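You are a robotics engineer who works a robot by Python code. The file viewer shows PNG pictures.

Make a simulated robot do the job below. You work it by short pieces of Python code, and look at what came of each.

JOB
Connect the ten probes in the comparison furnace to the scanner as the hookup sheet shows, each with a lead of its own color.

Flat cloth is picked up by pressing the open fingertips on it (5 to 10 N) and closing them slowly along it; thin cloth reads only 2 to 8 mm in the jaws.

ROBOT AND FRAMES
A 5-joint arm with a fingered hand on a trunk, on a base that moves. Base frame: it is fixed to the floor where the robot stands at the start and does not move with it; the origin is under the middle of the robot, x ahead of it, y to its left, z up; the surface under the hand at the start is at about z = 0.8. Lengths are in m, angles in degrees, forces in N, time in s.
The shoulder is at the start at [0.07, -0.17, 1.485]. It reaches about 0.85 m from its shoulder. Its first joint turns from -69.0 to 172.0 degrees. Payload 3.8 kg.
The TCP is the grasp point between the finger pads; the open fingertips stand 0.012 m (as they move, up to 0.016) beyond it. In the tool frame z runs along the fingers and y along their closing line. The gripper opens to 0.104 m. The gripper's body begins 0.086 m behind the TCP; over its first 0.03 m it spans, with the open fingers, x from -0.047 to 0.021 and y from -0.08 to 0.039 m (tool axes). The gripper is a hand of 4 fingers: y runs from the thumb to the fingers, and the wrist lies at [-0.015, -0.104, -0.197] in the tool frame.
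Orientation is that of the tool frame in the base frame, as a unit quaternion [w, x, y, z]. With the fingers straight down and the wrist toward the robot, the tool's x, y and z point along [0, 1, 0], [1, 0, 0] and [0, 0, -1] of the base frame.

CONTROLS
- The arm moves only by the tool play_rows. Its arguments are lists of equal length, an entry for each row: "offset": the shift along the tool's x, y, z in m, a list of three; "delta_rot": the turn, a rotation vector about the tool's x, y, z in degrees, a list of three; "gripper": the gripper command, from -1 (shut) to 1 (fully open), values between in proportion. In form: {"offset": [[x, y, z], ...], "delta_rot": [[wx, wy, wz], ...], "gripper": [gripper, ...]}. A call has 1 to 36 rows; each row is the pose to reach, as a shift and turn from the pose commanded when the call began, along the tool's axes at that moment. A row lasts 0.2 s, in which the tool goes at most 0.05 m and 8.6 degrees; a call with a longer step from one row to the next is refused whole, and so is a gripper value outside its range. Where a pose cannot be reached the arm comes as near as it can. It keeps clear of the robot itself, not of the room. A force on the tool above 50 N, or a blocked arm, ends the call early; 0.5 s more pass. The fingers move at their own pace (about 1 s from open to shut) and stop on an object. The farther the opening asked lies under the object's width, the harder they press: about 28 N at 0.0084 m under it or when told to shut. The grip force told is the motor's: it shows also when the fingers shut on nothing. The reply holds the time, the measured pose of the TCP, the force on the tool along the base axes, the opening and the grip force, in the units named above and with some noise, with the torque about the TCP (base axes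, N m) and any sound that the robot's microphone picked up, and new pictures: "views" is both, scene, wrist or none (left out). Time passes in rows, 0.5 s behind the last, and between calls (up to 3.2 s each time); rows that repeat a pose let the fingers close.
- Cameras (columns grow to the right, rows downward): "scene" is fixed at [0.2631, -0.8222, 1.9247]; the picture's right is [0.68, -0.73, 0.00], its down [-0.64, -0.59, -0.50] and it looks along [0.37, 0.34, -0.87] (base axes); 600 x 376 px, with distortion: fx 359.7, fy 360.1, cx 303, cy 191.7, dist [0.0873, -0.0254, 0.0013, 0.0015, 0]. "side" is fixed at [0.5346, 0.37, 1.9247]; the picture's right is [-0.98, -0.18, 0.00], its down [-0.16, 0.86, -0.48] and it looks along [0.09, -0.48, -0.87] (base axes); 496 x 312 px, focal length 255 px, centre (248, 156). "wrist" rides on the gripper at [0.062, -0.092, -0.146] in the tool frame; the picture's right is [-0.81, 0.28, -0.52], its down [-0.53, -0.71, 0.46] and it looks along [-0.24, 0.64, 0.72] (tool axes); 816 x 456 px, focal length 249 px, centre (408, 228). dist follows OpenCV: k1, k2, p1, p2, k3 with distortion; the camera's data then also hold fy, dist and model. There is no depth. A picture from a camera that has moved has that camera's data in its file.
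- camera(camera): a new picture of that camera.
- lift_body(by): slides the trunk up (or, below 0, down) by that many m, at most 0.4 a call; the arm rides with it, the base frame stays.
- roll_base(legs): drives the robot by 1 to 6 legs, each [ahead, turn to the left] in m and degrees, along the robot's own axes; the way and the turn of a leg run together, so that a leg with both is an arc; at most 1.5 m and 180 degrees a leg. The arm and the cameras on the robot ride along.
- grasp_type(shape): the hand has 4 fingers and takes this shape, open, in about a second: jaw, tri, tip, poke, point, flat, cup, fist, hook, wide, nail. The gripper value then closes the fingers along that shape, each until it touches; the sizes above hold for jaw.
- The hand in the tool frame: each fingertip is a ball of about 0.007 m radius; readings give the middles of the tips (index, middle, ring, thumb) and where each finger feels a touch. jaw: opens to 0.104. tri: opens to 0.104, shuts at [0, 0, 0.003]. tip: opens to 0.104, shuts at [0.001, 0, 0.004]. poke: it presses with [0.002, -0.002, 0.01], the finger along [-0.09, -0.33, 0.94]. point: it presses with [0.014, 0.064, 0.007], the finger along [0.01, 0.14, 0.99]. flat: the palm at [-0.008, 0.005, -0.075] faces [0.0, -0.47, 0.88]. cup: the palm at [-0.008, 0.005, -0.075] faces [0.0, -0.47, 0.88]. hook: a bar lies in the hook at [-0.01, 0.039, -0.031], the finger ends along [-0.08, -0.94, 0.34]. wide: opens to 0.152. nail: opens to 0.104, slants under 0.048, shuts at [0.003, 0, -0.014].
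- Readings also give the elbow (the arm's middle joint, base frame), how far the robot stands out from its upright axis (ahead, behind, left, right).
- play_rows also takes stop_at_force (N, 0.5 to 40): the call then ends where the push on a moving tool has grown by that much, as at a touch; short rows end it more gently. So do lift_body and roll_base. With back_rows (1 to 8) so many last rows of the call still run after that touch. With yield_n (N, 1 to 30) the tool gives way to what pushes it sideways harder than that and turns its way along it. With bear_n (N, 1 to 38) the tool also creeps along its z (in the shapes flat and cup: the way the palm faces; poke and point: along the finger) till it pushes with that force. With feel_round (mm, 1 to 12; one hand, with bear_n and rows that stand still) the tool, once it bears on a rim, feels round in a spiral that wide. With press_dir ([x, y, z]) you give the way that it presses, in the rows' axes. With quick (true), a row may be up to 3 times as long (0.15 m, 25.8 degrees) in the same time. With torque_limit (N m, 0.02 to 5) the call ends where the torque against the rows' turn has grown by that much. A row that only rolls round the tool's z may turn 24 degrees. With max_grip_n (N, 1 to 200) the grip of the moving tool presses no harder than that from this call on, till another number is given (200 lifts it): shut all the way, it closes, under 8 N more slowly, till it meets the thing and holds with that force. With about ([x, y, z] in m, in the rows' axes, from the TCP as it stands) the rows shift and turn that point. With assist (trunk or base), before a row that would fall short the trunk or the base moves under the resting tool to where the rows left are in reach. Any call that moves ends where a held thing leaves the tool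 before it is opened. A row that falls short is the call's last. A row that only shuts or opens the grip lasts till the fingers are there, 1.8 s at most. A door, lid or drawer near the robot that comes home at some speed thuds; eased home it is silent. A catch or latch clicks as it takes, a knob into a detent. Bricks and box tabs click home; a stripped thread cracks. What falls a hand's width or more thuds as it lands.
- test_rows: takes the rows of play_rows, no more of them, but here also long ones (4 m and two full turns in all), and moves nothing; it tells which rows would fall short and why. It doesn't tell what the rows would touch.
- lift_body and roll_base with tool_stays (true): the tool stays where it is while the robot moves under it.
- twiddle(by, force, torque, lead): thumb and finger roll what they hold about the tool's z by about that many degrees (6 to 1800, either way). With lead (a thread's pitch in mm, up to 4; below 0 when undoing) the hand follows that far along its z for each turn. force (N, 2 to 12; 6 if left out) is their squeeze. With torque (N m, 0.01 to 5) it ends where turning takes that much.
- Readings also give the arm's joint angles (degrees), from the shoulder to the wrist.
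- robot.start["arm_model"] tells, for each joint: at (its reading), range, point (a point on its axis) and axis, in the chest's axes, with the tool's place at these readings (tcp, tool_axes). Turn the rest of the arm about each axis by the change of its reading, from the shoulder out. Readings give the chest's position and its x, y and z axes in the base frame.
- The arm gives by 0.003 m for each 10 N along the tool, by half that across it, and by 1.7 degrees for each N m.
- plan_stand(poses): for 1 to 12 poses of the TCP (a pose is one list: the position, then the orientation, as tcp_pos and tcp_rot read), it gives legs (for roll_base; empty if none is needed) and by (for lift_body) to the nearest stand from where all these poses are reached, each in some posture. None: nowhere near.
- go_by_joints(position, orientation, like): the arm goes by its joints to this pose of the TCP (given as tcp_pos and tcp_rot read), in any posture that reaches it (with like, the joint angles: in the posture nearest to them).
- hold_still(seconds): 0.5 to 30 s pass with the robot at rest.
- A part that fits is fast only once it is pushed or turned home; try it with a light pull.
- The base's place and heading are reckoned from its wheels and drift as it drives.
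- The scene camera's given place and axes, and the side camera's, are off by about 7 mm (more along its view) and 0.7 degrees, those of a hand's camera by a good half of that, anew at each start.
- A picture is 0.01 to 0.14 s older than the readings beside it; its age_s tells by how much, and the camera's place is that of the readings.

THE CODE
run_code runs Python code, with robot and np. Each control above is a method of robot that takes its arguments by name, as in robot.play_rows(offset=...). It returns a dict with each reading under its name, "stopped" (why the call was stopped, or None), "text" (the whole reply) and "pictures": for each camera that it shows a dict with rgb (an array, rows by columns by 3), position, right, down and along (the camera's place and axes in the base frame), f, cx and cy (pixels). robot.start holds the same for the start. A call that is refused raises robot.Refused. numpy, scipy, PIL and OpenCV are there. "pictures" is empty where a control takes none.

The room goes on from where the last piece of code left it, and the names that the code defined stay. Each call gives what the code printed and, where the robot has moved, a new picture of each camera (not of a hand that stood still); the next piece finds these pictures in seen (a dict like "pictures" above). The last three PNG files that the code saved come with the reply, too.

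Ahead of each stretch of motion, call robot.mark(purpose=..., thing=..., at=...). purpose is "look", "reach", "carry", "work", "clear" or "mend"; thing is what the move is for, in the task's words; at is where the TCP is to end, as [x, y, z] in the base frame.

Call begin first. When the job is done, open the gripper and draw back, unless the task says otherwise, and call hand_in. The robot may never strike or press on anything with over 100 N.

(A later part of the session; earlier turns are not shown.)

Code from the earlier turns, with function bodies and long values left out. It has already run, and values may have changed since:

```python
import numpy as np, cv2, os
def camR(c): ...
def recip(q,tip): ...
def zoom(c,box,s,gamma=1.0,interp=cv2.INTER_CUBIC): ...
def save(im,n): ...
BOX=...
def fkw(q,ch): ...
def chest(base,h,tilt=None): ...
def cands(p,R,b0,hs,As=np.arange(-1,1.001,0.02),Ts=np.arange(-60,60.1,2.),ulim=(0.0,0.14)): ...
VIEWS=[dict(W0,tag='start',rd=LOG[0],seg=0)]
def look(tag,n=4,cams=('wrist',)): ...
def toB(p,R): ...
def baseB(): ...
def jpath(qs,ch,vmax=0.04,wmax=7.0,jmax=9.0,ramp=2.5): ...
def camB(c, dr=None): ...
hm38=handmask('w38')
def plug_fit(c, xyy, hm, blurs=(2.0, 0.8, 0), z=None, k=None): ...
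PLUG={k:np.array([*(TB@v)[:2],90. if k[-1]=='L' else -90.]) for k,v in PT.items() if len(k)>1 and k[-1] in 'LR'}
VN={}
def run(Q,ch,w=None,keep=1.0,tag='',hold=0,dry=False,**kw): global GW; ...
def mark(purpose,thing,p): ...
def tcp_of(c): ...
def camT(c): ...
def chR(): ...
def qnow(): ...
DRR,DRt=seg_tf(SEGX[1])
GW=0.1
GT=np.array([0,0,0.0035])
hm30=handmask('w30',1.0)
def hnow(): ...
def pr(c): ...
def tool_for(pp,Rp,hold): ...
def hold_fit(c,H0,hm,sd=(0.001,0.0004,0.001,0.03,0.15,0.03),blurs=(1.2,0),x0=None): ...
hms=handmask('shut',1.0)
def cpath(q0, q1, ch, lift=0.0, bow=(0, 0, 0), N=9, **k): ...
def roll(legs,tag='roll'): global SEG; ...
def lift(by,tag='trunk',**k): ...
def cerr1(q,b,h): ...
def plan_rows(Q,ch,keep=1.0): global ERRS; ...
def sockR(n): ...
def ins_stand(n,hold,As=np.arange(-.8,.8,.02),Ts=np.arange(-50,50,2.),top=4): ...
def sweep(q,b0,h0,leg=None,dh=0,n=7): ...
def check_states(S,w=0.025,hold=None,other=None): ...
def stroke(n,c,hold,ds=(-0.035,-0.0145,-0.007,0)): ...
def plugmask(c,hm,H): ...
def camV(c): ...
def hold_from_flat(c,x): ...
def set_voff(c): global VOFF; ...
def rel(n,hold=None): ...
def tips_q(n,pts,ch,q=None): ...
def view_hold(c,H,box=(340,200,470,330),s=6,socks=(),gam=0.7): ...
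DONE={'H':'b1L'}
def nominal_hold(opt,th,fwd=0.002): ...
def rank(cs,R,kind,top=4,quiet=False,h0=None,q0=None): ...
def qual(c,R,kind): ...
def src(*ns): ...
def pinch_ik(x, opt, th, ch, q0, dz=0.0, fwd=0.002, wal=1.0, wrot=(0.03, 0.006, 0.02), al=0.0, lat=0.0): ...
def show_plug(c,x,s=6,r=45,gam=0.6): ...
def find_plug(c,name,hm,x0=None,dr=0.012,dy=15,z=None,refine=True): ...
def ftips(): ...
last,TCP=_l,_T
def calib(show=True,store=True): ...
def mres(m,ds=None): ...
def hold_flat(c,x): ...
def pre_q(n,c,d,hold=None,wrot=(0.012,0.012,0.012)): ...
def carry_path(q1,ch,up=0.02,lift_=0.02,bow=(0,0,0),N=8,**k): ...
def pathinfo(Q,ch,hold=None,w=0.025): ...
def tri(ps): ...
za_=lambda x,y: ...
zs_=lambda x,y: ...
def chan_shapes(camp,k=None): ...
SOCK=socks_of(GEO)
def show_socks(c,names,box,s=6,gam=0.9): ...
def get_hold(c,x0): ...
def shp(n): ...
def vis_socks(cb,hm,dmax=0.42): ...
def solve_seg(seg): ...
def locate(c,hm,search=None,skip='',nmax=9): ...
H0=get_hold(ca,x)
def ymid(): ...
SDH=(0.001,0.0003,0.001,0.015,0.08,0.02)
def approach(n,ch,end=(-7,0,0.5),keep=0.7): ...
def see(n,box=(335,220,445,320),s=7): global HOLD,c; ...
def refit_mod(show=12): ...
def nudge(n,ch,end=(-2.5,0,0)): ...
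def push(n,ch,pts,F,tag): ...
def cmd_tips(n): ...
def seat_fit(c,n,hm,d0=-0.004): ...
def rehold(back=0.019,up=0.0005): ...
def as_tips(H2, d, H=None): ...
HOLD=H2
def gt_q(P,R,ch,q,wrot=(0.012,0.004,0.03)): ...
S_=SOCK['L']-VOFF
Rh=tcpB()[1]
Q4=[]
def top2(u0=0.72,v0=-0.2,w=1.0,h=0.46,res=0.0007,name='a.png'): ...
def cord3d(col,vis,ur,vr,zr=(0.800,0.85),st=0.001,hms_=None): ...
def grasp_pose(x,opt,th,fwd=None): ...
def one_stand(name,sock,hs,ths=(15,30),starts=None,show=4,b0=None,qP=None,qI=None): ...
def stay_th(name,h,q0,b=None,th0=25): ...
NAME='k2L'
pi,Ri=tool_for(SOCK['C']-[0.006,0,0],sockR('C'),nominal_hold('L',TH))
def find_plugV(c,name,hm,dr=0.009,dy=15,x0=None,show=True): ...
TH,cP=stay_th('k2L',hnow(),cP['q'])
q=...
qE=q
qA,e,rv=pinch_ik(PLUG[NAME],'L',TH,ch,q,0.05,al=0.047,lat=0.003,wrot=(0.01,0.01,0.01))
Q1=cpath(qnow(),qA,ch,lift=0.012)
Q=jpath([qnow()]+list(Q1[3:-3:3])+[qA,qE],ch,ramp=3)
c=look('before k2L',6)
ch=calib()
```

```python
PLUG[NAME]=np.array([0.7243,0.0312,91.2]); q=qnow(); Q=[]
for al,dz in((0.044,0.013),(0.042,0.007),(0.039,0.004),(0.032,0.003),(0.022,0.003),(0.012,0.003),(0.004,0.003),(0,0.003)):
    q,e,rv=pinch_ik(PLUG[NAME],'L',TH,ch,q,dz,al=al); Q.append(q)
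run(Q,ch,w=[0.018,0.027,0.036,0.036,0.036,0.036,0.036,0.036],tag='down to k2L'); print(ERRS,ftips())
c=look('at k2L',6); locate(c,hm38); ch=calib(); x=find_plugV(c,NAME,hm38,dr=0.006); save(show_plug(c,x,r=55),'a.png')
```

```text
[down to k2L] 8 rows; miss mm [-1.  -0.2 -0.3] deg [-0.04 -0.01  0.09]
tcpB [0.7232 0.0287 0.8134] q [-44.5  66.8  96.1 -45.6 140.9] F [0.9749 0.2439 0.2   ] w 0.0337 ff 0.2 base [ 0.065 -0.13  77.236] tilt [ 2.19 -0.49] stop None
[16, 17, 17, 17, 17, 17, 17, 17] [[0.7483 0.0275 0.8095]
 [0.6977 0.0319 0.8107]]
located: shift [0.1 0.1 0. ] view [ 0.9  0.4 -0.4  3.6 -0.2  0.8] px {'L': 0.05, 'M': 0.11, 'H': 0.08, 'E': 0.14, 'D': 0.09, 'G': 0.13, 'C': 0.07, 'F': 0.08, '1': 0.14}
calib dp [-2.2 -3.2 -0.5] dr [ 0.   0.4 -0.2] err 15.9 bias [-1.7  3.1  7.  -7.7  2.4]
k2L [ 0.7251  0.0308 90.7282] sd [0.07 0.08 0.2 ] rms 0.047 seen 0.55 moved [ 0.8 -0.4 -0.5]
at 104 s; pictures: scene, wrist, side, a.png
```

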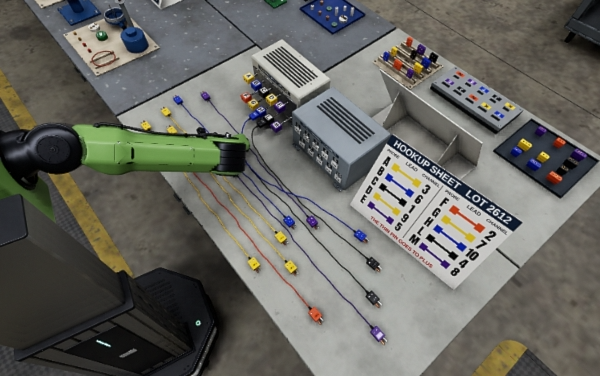

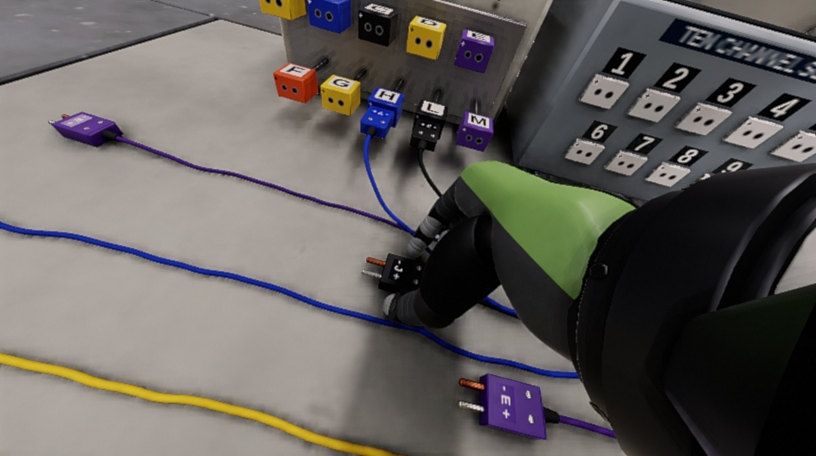

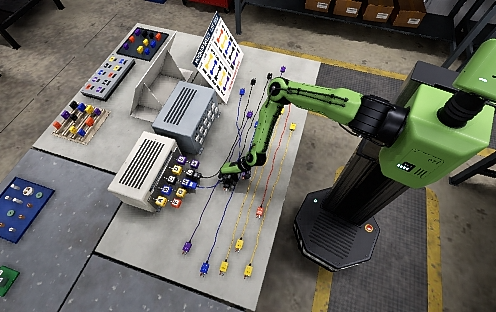

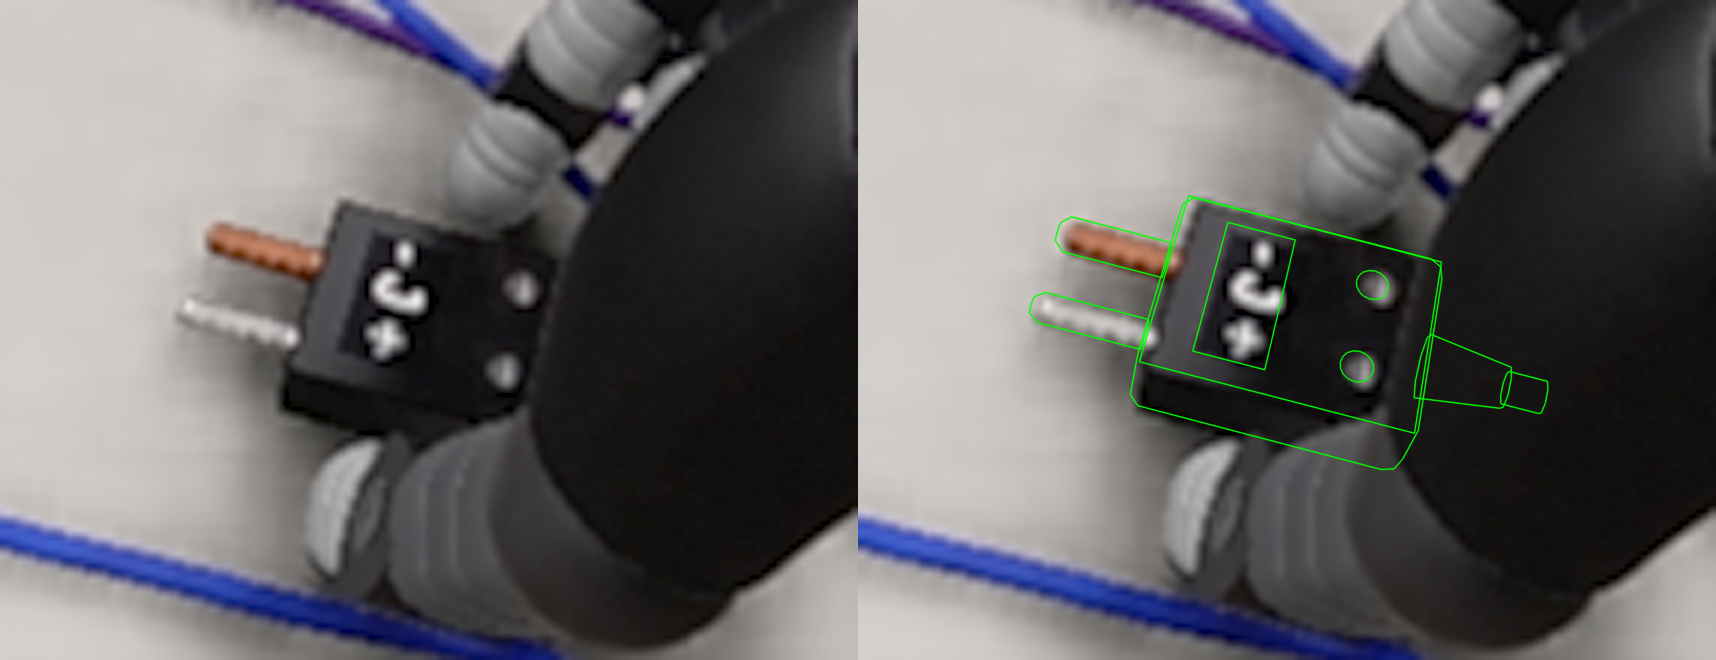

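```python
def gt_off(c):
    ct=camT(c); cb=camV(c); pv=cb['position']+camR(cb).T@camR(ct)@(GT-ct['position']); p,R=toB(*tcp_of(c)); return pv-(p+R@GT)
def pinch(name,th,ch,c,dz=0.0):
    o=gt_off(c); q0=qnow(); q,e,rv=pinch_ik(PLUG[name]-[o[0],o[1],0],name[-1],th,ch,q0,dz-o[2]); print('off',(o*1000).round(1),'pinch',q.round(),e.round(1),rv.round(1))
    return run([q0+(q-q0)*s for s in(0.6,1,1)],ch,w=[GW-0.001,GW-0.004,0.0],tag='pinch '+name)
def held(name):
    global c,H0,HOLD,cFlat
    c=cFlat=look('held '+name,6); locate(c,hms*(1-box_mask(355,245,430,300))); x=find_plugV(c,name,hms,dr=0.003,dy=7.5); H0=HOLD=hold_from_flat(c,x)
    print('pinch in plug axes',(H0[1].T@(GT-H0[0])*1000).round(1),'skew',round(float(np.degrees(np.arcsin(H0[1][1,0]))),1),'tips',ftips().round(4).tolist()); save(view_hold(c,H0,box=(345,225,455,320),s=7),'a.png')
def box_mask(x0,y0,x1,y1):
    m=np.zeros((456,816),np.float32); m[y0:y1,x0:x1]=1; return m
PLUG[NAME]=x; pinch(NAME,TH,ch,c); held(NAME)
cs=ins_stand('C',H0,top=3)
for c_ in cs: stroke('C',c_,H0)
```

```text
off [ 0.8  1.2 -0.4] pinch [-45.  66.  95. -45. 141.] [-0.  0. -0.] [-0.  -0.7  0. ]
[pinch k2L] 3 rows; miss mm [0.6 0.6 1. ] deg [0.26 0.03 0.05]
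tcpB [0.7249 0.0279 0.8122] q [-44.5  66.7  95.7 -45.3 141.3] F [-1.4142 -0.0051  7.6   ] w 0.0178 ff 14.5 base [ 0.065 -0.13  77.238] tilt [ 2.13 -0.5 ] stop None
['touch: [[-0.0033, 0.0144, 0.0089], -, -, [-0.002, -0.0197, 0.0076]]']
located: shift [-0. -0.  0.] view [-0.1 -0.   0.3  1.1 -0.5  0.5] px {'L': 0.07, 'M': 0.05, 'H': 0.05, 'E': 0.17, 'D': 0.1, 'G': 0.17, 'C': 0.11, 'F': 0.1, '1': 0.11}
k2L [ 0.7242  0.031  88.8325] sd [0.09 0.08 0.23] rms 0.048 seen 0.41 moved [-0.9  0.2 -1.9]
pinch in plug axes [-19.1  -0.8   3.8] skew -4.0 tips [[0.7421, 0.029, 0.8066], [0.7049, 0.0325, 0.8087]]
a 0.117 t -4.0 h 1.326 b [ 0.095 -0.017 73.242] q [  27.   48.   51. -104.  143.] k [-1.1 -1.3  0.4] ax [0.9 0.1 0.3] s 0.17 gap 21 qc 2.0 tot 4.1
a 0.080 t -0.3 h 1.280 b [ 0.083 -0.052 76.973] q [  32.   52.   48. -106.  140.] k [-1.3 -1.4  0.3] ax [ 0.9 -0.1  0.4] s 0.18 gap 19 qc 3.4 tot 6.0
a 0.128 t -4.0 h 1.360 b [ 0.098 -0.007 73.242] q [ 26.  47.  47. -98. 145.] k [-1.1 -1.3  0.6] ax [0.9 0.1 0.3] s 0.16 gap 24 qc 2.0 tot 6.2
    -35: rot [-2.3 -0.4 -0.7] q4 -110 err 20 | -14: rot [-0.5 -0.  -0.2] q4 -105 err 20 | -7: rot [0.2 0.  0.1] q4 -103 err 21 | 0: rot [0.9 0.  0.4] q4 -101 err 21
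    -35: rot [-2.8 -0.1 -1.1] q4 -113 err 16 | -14: rot [-0.6  0.  -0.3] q4 -108 err 18 | -7: rot [ 0.2 -0.   0.1] q4 -106 err 19 | 0: rot [ 1.  -0.1  0.5] q4 -104 err 20
    -35: rot [-2.3 -0.5 -0.6] q4 -105 err 23 | -14: rot [-0.6 -0.1 -0.2] q4 -100 err 23 | -7: rot [0.2 0.  0.1] q4 -98 err 24 | 0: rot [0.9 0.1 0.4] q4 -96 err 24
at 105 s; pictures: scene, wrist, side, a.png
```

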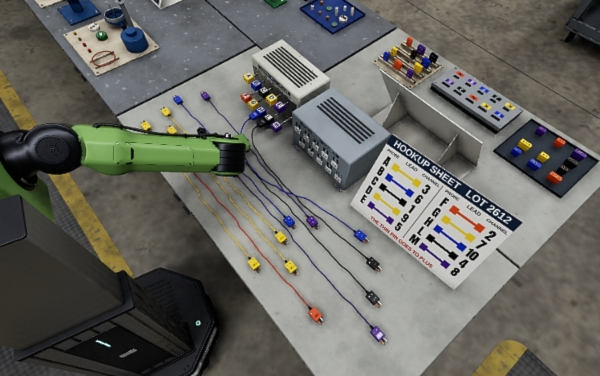

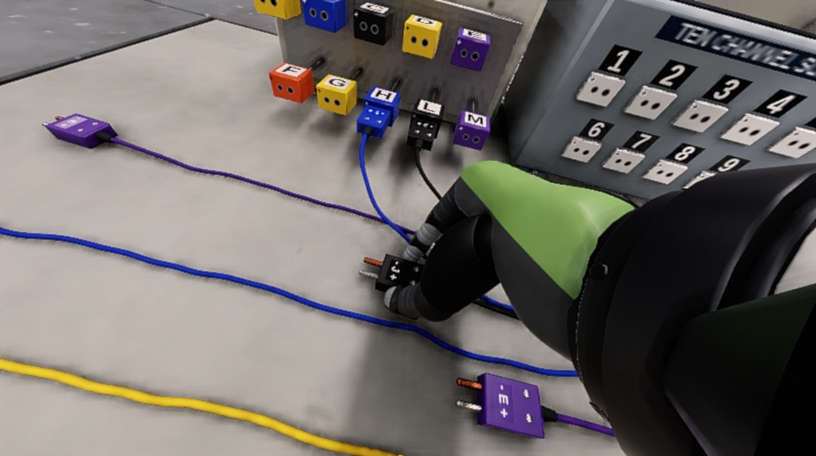

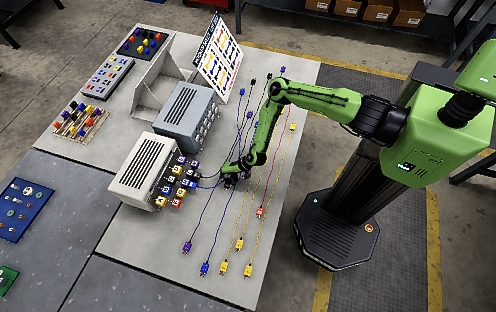

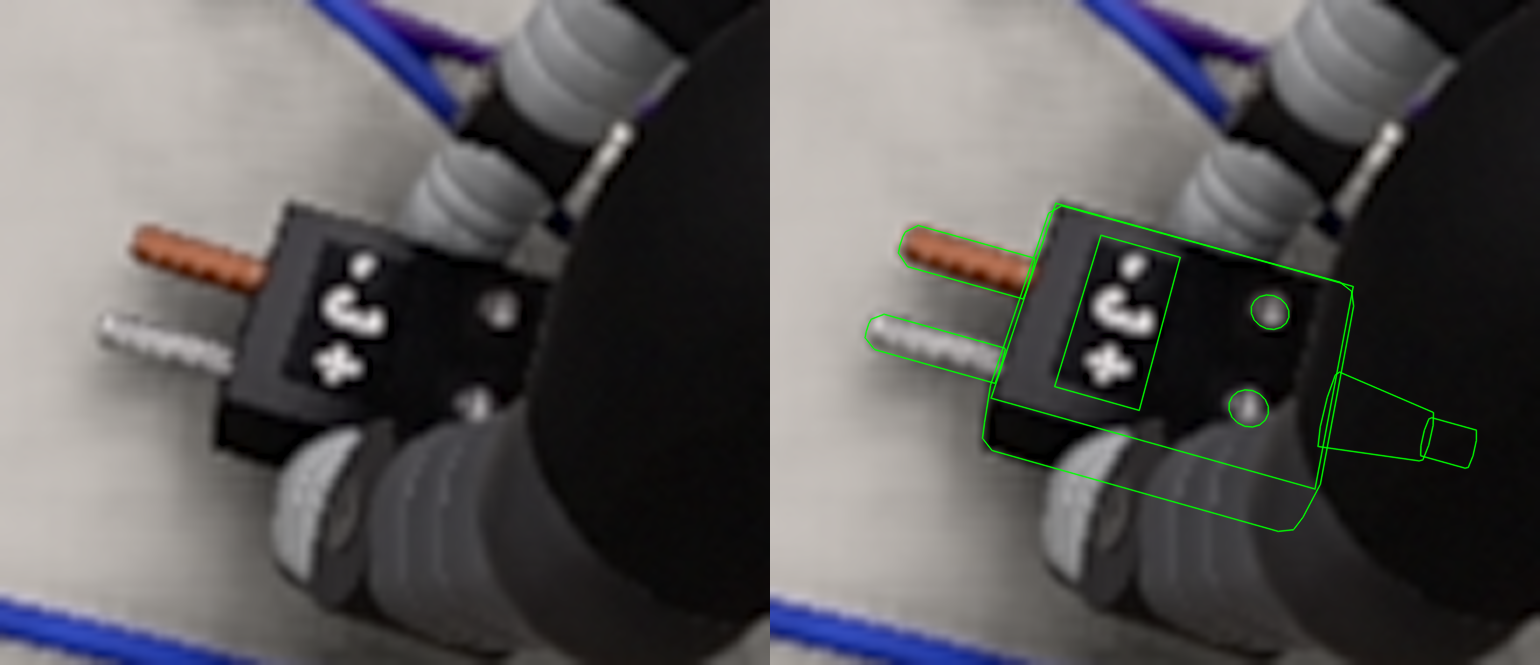

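```python
def upd_boxes():
    for n in DONE:
        s=SOCK[n]; BOX['plug '+n]=(s[0]-0.046,s[0],s[1]-0.013,s[1]+0.013,s[2]-0.0065,s[2]+0.0065)
upd_boxes()
def carry_opts(n,cI,ds=((-0.035,0,0.008),(-0.045,0,0.01),(-0.06,0,0.015))):
    out=[]
    for d in ds:
        qT,rv=pre_q(n,cI,d); S=sweep(qT,baseB(),hnow(),leg=(cI['a'],cI['t']),dh=cI['h']-hnow()); out.append(qT)
        print(d,qT.round(),rv.round(1),check_states(S,0.025,HOLD),fkw(qT,chR())[2].round(3),'gap',round(cerr1(qT,baseB(),hnow())[0],3))
    return out
cI=cs[0]; qs=carry_opts('C',cI); qT=qs[0]
ch=calib(store=False); Q=carry_path(qT,ch,up=0.025,lift_=0.02,bow=(-0.02,0,0)); pathinfo(Q,ch,HOLD); print(np.array([fkw(q,ch)[2] for q in Q]).round(3)[::3])
```

```text
(-0.035, 0, 0.008) [  21.   47.   64. -114.  147.] [-3.6 -0.8 -1. ] gear 0.027 fu bench 0.104 arm 0.23 [0.805 0.061 0.92 ] gap 0.019
(-0.045, 0, 0.01) [  14.   47.   73. -114.  151.] [-3.5 -5.8  1.9] gear 0.037 fu bench 0.104 arm 0.22 [0.794 0.058 0.919] gap 0.022
(-0.06, 0, 0.015) [   6.   48.   83. -114.  157.] [ -2.5 -11.2   5.4] gear 0.052 fu bench 0.103 arm 0.21 [0.78  0.055 0.92 ] gap 0.024
calib dp [-2.8 -4.5 -1.4] dr [-0.2  0.3 -0.3] err 17.0 bias [-1.8  3.1  7.1 -7.6  2.6]
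17 rows gear 0.054 plug L bench 0.022 arm 0.21 | first rows z [np.float64(0.818), np.float64(0.828), np.float64(0.839), np.float64(0.852)] max gap 0.024
[[0.725 0.031 0.818]
 [0.729 0.036 0.852]
 [0.741 0.042 0.88 ]
 [0.753 0.047 0.895]
 [0.782 0.056 0.914]
 [0.806 0.06  0.922]]
at 105 s; pictures: scene, wrist, side
```

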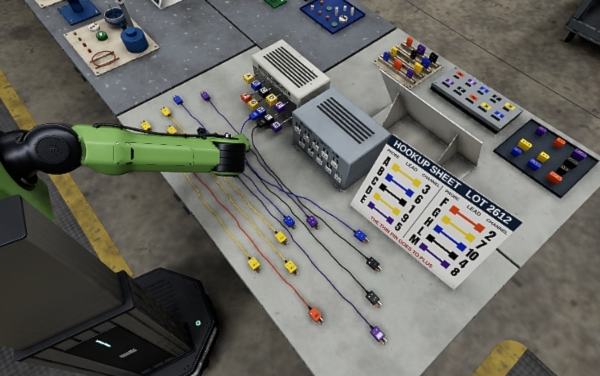

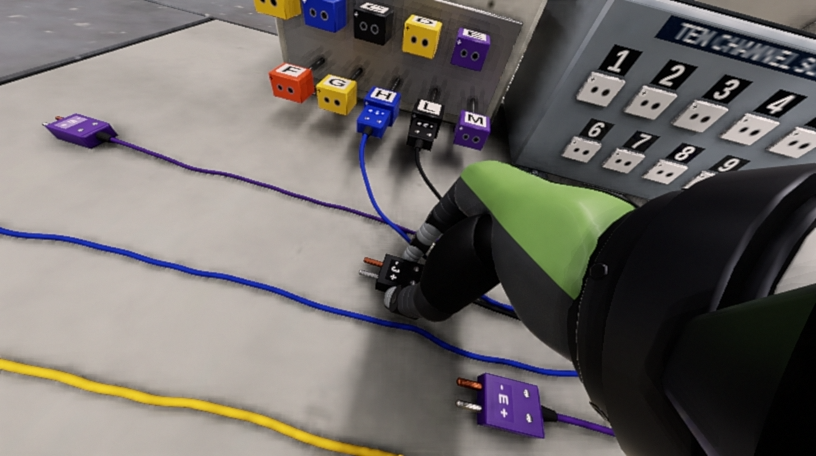

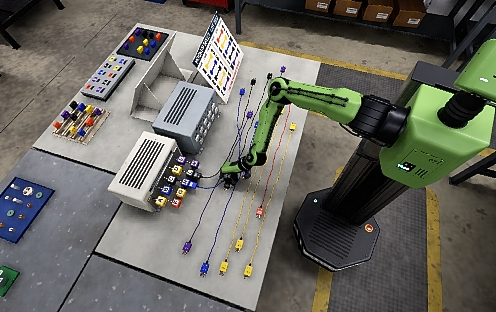

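```python
def ins_leg(n,hold=None,a0=None,span=0.06,tspan=12,d=0.006):
    pi,Ri=tool_for(SOCK[n]-[d,0,0],sockR(n),hold or HOLD)
    return rank(cands(pi,Ri,baseB(),[hnow()],As=a0['a']+np.arange(-span,span,.005),Ts=a0['t']+np.arange(-tspan,tspan,.5),ulim=(0.04,0.15)),Ri,'ins',1,q0=a0['q'])[0]
mark('carry','second black lead to probe C',tool_for(SOCK['C'],sockR('C'),HOLD)[0])
run(Q,ch,keep=0,tag='swing'); calib()
c=cPre=look('swing k2L',6); HOLD=hold_fit(c,H0,hms,sd=SDH); a=view_hold(c,HOLD,box=(345,225,455,320),s=6)
cI=ins_leg('C',a0=cI); s_=check_states(sweep(qnow(),baseB(),hnow(),leg=(cI['a'],cI['t'])),0.025,HOLD); print(s_)
if float(s_.split()[1])>0.018:
    roll([[cI['a'],cI['t']]]); c=look('before C',6); locate(c,plugmask(c,hms,HOLD)); hold_fit(c,H0,hms,sd=SDH); set_voff(c); rel('C'); ch=calib(); print(ymid())
    save(np.vstack([a,view_hold(c,HOLD,box=(305,205,415,300),s=6,socks='C')]),'a.png')
```

```text
[swing] 17 rows; miss mm [ 1.1 -3.4 -1.6] deg [-0.56  0.41 -0.06]
tcpB [0.8056 0.0571 0.9183] q [  20.7   47.    63.7 -114.7  146.7] F [-0.0989 -0.0145 -0.6   ] w 0.0145 ff 12.7 base [ 0.065 -0.13  77.242] tilt [ 2.19 -0.47] stop None
['touch: [[-0.0002, 0.0122, 0.0036], -, -, [0.0002, -0.0141, 0.0036]]']
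calib dp [-0.3  2.4 -0.5] dr [ 0.4 -0.3 -0.1] err 17.4 bias [-3.5 -0.1  7.8 -7.9  2.5]
slide mm [-0.46 -0.31 -1.  ] turn [ 0.5  1.2 -0.3] sd [0.1  0.16 0.29] [0.5 0.5 0.3] rms 0.074 pin tips moved (plug axes) mm [-0.71  0.63  1.47]
a 0.130 t -5.0 h 1.326 b [ 0.099 -0.005 72.242] q [  28.   48.   51. -104.  141.] k [-1.1 -1.3  0.4] ax [0.9 0.  0.3] s 0.17 gap 21 qc 2.0 tot 3.0
gear 0.021 fu bench 0.104 arm 0.22
tcpB [0.8506 0.1165 0.9182] q [  20.8   47.    63.6 -114.8  147.2] F [-0.6082  0.0119  0.2   ] w 0.0146 ff 12.7 base [ 0.096 -0.006 72.342] tilt [ 2.12 -0.7 ] stop None
located: shift [-0.1  0.7 -0.1] view [-0.   0.  -0.1 -0.3  0.2 -0. ] px {'B': 0.05, 'C': 0.17, 'F': 0.16, 'D': 0.31, 'G': 0.54, 'H': 0.1, 'E': 0.09, 'L': 0.22, 'M': 0.16}
slide mm [-0.44  0.27 -0.28] turn [0.5 1.2 0.3] sd [0.12 0.18 0.33] [0.5 0.6 0.4] rms 0.087 pin tips moved (plug axes) mm [-0.45 -0.26  0.82]
pin tips from C: mm [-35.56  -3.75   8.94] roll,pitch,yaw [-3.7 -2.  -2. ]
calib dp [ 0.3  0.3 -1.2] dr [-0.1  0.1  0.1] err 17.0 bias [-3.5 -0.4  8.  -8.1  3.1]
[-1.3 -1.3 -1.3 -0.9]
at 113 s; pictures: scene, wrist, side, a.png
```

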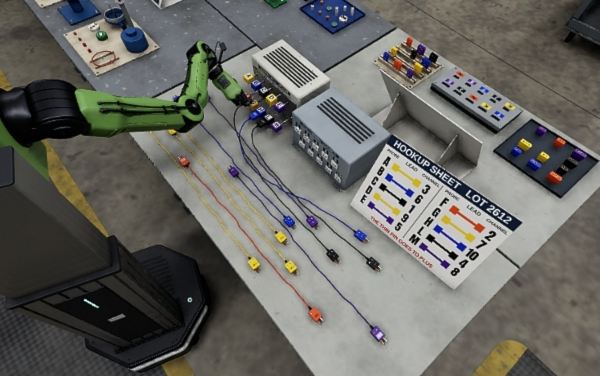

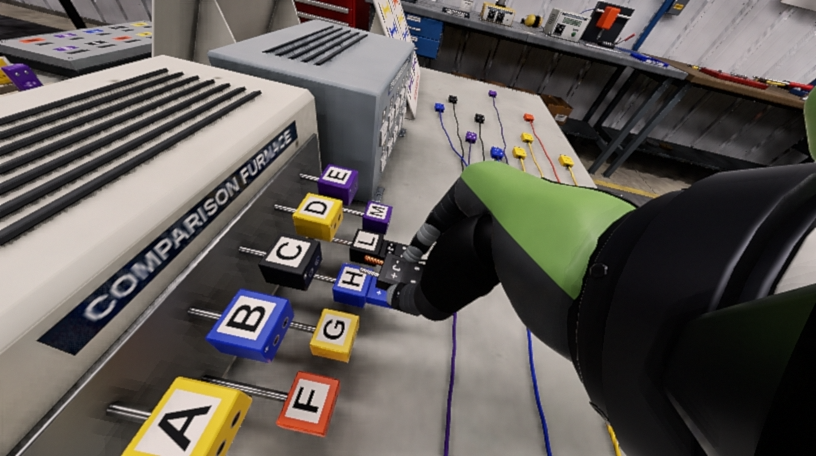

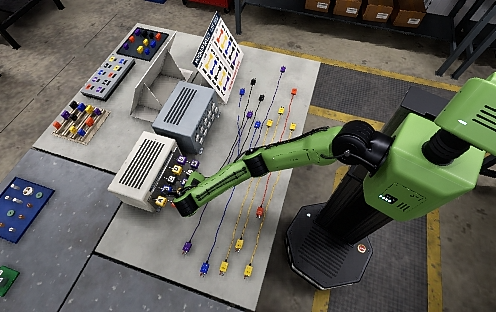

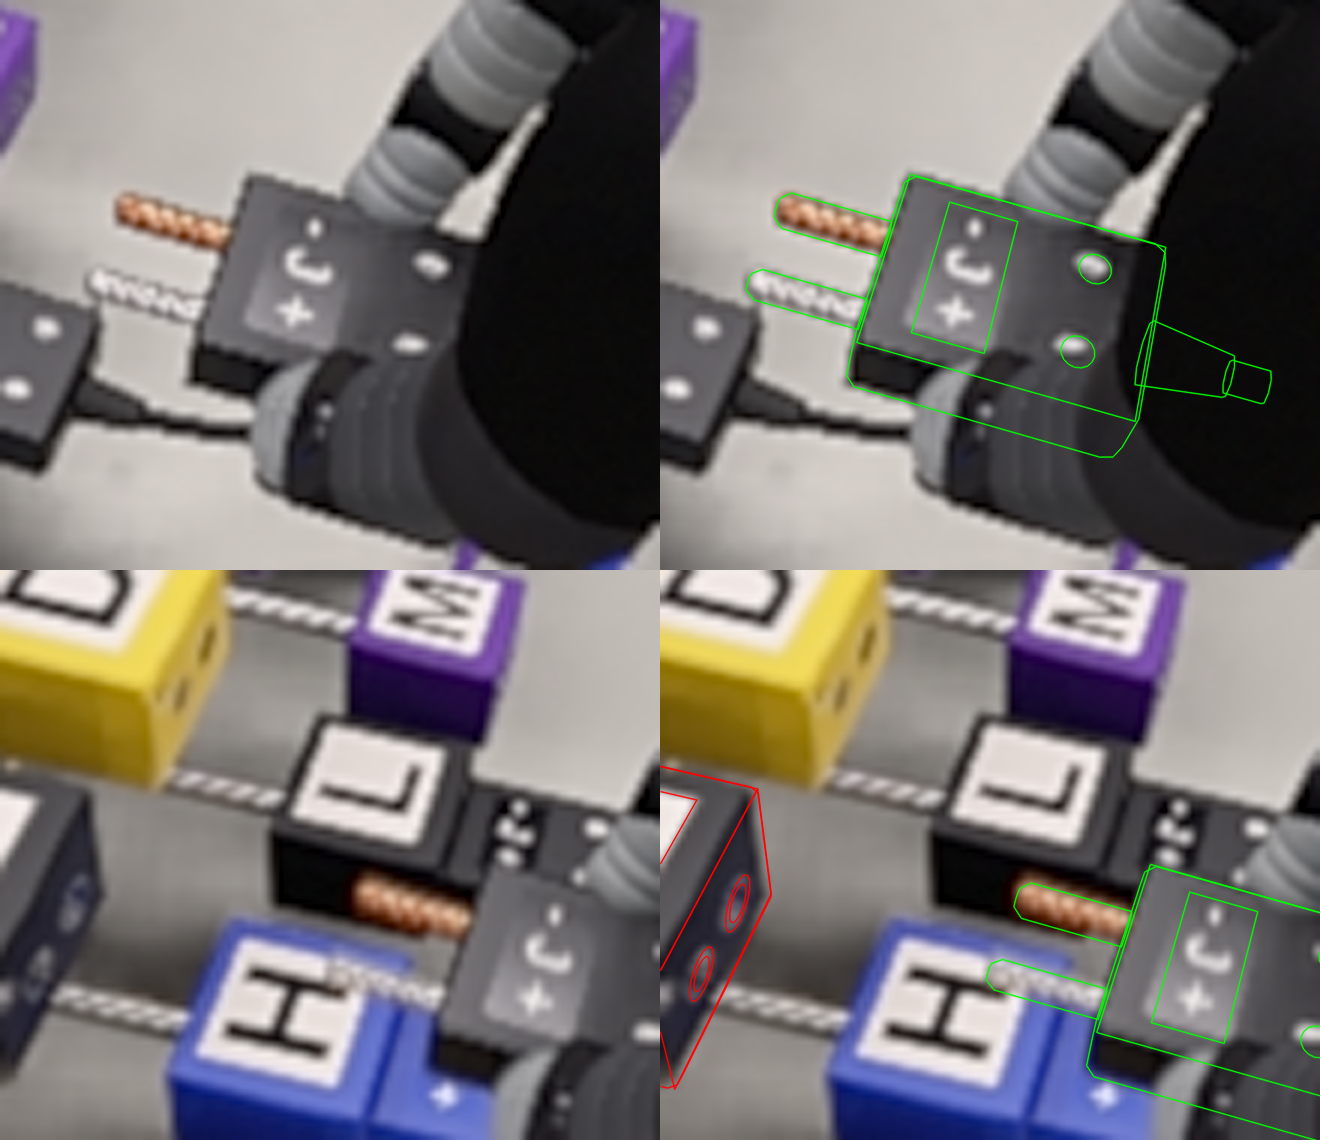

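```python
def see(n,box=(335,220,445,320),s=7):
    global c
    c=look('at '+n,6); locate(c,plugmask(c,hms,HOLD),nmax=8); hold_fit(c,HOLD,hms,sd=(0.0007,0.0002,0.0007,0.01,0.03,0.02)); set_voff(c); tp,rv=rel(n); save(view_hold(c,HOLD,box=box,s=s,socks=[n]),'a.png'); return tp
approach('C',ch,end=(-4,0,0.3),keep=1.0); print(ERRS); see('C'); ch=calib()
```

```text
pin tips from C: mm [-35.56  -3.75   8.94] roll,pitch,yaw [-3.7 -2.  -2. ]
end turn [-0.8 -0.  -0.1]
[line up C] 5 rows; miss mm [0.6 2.  0.6] deg [-0.04 -0.02  0.23]
tcpB [0.8831 0.1217 0.9112] q [  26.4   47.7   53.4 -106.2  141.8] F [-0.551  -0.3826 -0.6   ] w 0.016 ff 12.3 base [ 0.096 -0.004 72.21 ] tilt [ 2.14 -0.67] stop None
['touch: [[0.0, 0.0119, 0.0041], -, -, [0.0004, -0.0142, 0.0029]]']
[17, 18, 19, 19, 20]
located: shift [ 0.6 -0.4 -0. ] view [ 0.5 -0.5  0.1  0.1 -0.5 -0. ] px {'B': 0.06, 'C': 0.17, 'D': 0.32, 'E': 0.14, '1': 0.35, '2': 0.93}
slide mm [ 0.53  0.24 -0.76] turn [0.4 1.4 1. ] sd [0.12 0.16 0.29] [0.5 0.7 0.4] rms 0.094 pin tips moved (plug axes) mm [ 0.29 -0.7   1.74]
pin tips from C: mm [-2.11  1.43  0.95] roll,pitch,yaw [-0.8 -0.   0.2]
calib dp [ 0.4 -0.4 -2.5] dr [-0.   0.1 -0.2] err 18.7 bias [-3.7 -0.4  8.3 -8.2  3. ]
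at 114 s; pictures: scene, wrist, side, a.png
```

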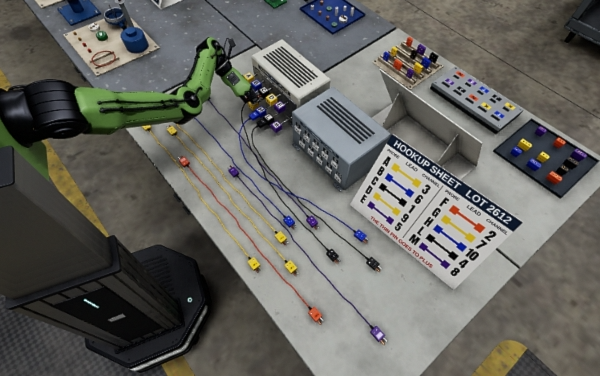

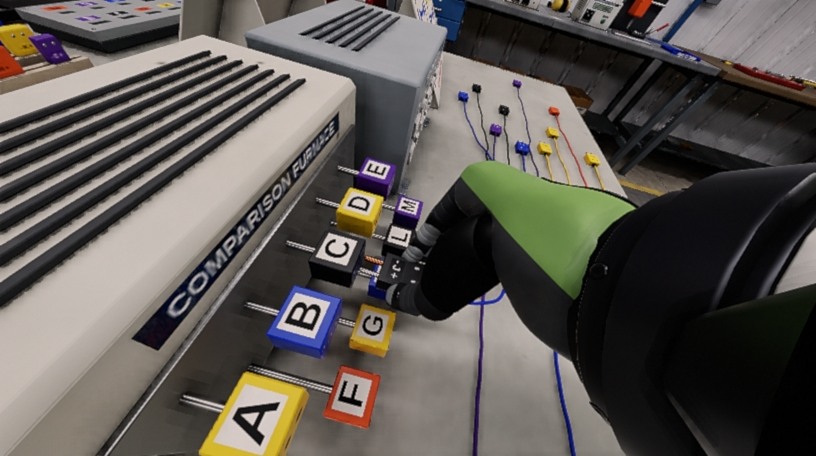

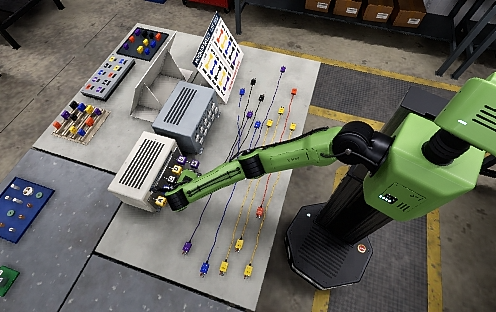

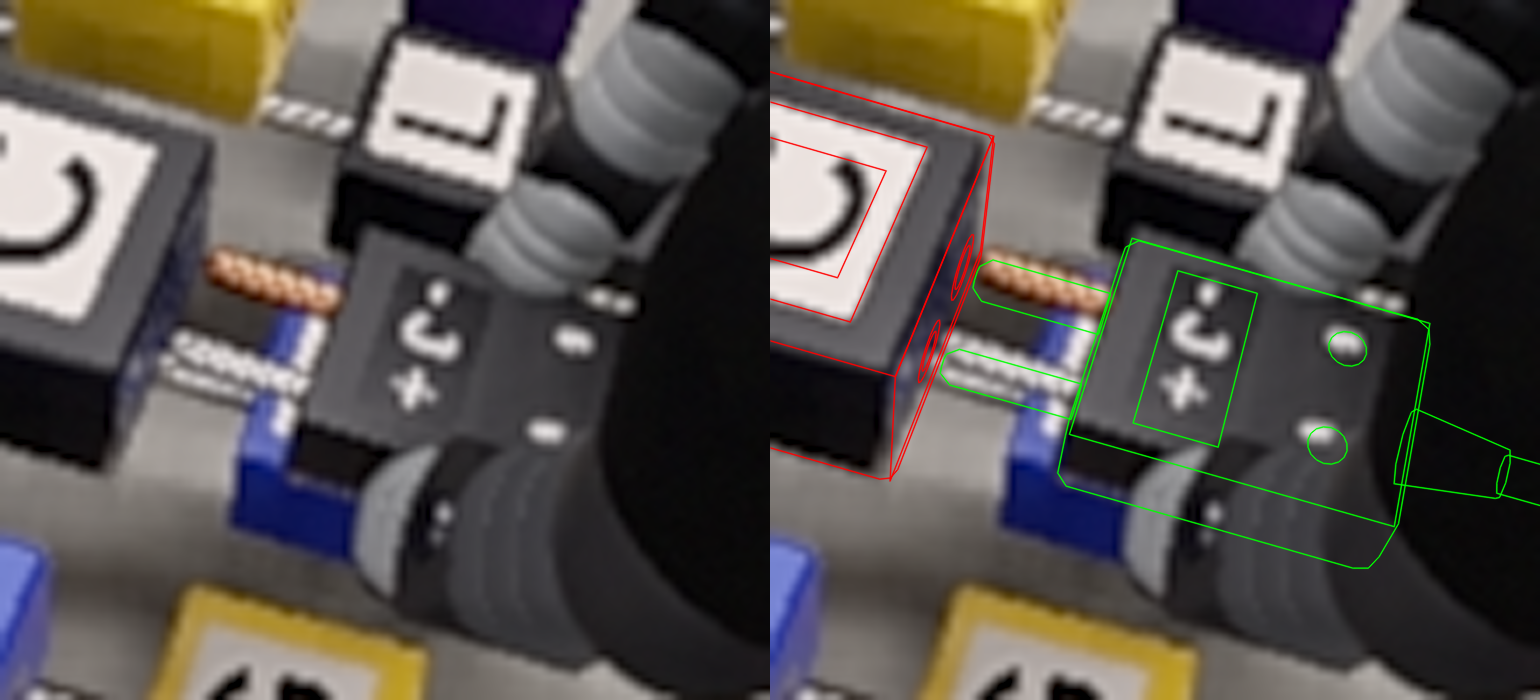

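```python
HOLD=hold_fit(c,HOLD,hms,sd=(0.0005,0.0004,0.0005,0.01,0.025,0.01)); set_voff(c); rel('C')
def push(n,ch,pts,tag,**kw):
    Q,rv=tips_q(n,pts,ch); r=run(Q,ch,tag=tag+' '+n,**kw); rel(n); print('torque',(DRR@last['ft_torque']).round(2)); return r
mark('work','push second black plug into probe C',tool_for(SOCK['C'],sockR('C'),HOLD)[0])
push('C',ch,[(-2.2,0,0),(-2,0,0),(-0.5,0,0),(1.5,-0.1,-0.1),(3.5,-0.2,-0.2),(6,-0.3,-0.2)],'enter')
c=look('in C',4); save(zoom(c,(335,220,445,320),7,0.7)[0],'a.png')
```

```text
slide mm [ 0.49  0.75 -0.17] turn [0.3 1.3 0.5] sd [0.12 0.2  0.33] [0.5 0.7 0.4] rms 0.093 pin tips moved (plug axes) mm [ 0.4  -0.96  1.12]
pin tips from C: mm [-1.7   0.49  2.08] roll,pitch,yaw [-0.4 -1.4 -0.2]
[enter C] 6 rows; miss mm [1.1 1.2 0.3] deg [0.46 0.05 0.14]
tcpB [0.8927 0.1215 0.9101] q [  29.4   47.8   48.5 -103.4  139.6] F [-5.6729  1.5062 -1.9   ] w 0.0151 ff 27.9 base [ 0.096 -0.004 72.201] tilt [ 2.08 -0.66] stop None
['touch: [[0.0002, 0.0135, 0.0042], -, -, [-0.0028, -0.011, 0.004]]']
pin tips from C: mm [7.11 1.07 0.04] roll,pitch,yaw [0.8 0.1 0.2]
torque [ 0.03  0.08 -0.01]
at 117 s; pictures: scene, wrist, side, a.png
```

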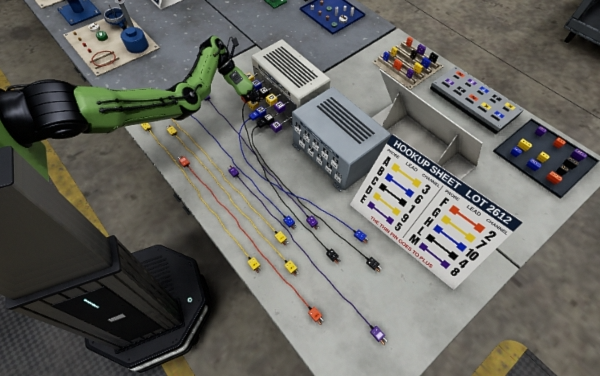

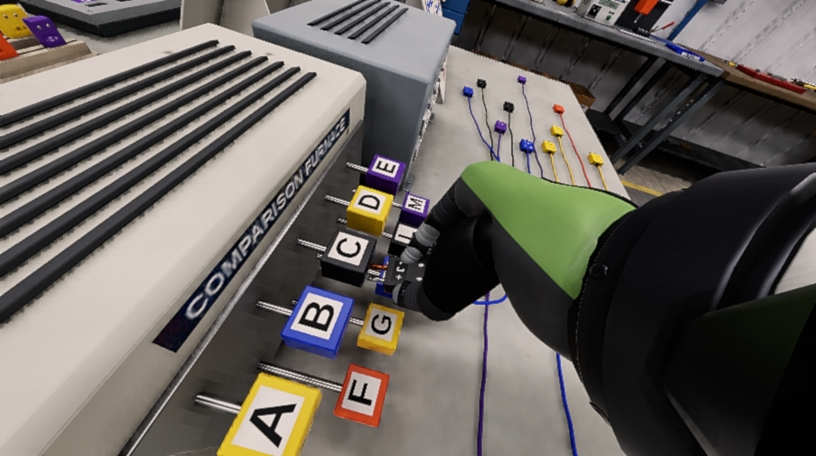

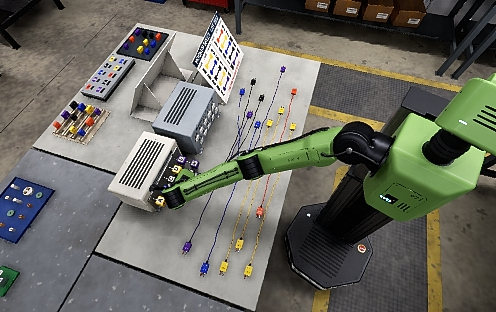

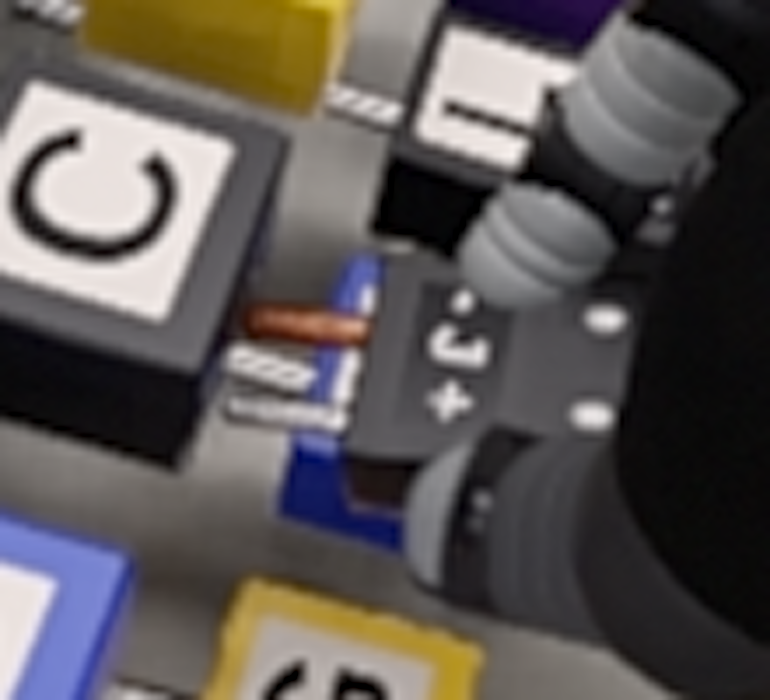

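```python
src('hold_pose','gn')
cJ=c; locate(c,hms*(1-box_mask(360,245,430,300)),nmax=8)
for x0 in([-.003,0,0.002,0,-0.2,0],[-.003,0,0.002,0,0,-0.15],[-.003,0,0.002,0,-0.1,-0.1]):
    Hj=hold_fit(c,HOLD,hms,sd=(0.003,0.001,0.003,0.06,0.3,0.15),blurs=(2,1,0),x0=x0); set_voff(c); rel('C',Hj)
print(last['text'])
save(view_hold(c,Hj,box=(335,220,445,320),s=8,socks='C'),'a.png')
```

```text
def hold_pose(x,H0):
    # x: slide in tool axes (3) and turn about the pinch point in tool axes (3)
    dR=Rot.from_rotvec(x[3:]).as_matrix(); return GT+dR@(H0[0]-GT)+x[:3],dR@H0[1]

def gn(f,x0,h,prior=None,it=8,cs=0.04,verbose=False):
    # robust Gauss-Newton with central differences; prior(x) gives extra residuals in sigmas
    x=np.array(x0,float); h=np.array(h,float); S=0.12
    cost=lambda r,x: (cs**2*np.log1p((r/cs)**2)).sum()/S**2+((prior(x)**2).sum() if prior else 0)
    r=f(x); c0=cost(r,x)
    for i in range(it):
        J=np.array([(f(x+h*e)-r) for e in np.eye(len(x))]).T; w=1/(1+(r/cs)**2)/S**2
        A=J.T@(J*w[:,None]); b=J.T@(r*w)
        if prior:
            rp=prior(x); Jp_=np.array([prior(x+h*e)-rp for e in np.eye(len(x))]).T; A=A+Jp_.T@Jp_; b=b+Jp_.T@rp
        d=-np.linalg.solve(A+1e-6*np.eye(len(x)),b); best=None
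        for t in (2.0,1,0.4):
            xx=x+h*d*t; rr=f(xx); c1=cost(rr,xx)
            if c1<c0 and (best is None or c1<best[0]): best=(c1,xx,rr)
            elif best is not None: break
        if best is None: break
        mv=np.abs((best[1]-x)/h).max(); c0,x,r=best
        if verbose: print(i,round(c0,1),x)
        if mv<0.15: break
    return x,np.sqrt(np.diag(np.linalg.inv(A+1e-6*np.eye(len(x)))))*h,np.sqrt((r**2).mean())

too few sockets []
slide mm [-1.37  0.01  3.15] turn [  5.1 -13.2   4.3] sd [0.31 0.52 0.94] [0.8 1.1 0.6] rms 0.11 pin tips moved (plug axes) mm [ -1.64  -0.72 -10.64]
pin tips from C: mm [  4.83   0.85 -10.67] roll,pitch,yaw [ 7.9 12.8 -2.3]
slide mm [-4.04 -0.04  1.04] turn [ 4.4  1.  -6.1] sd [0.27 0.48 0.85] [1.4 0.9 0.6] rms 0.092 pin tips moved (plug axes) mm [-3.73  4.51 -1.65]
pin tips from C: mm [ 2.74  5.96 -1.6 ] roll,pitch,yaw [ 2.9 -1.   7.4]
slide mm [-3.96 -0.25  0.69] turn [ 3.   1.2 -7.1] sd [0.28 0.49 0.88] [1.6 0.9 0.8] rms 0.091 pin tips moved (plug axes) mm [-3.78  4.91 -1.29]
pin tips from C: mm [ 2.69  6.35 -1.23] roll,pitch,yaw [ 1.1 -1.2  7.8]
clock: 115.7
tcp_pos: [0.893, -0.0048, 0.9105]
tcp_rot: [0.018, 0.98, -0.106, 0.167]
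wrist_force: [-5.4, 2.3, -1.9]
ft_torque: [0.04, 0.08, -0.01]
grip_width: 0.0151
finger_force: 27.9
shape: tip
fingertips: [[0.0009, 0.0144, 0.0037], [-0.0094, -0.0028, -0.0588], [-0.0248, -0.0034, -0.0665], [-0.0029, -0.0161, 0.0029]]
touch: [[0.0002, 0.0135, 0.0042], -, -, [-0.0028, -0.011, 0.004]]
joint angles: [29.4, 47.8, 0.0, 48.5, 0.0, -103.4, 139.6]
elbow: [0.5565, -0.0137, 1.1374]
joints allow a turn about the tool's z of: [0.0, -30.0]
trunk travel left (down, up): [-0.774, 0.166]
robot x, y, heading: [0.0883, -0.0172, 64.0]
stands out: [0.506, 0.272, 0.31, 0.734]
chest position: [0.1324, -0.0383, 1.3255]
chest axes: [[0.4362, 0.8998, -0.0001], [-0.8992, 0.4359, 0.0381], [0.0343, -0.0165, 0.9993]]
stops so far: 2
at 117 s; pictures: a.png
```

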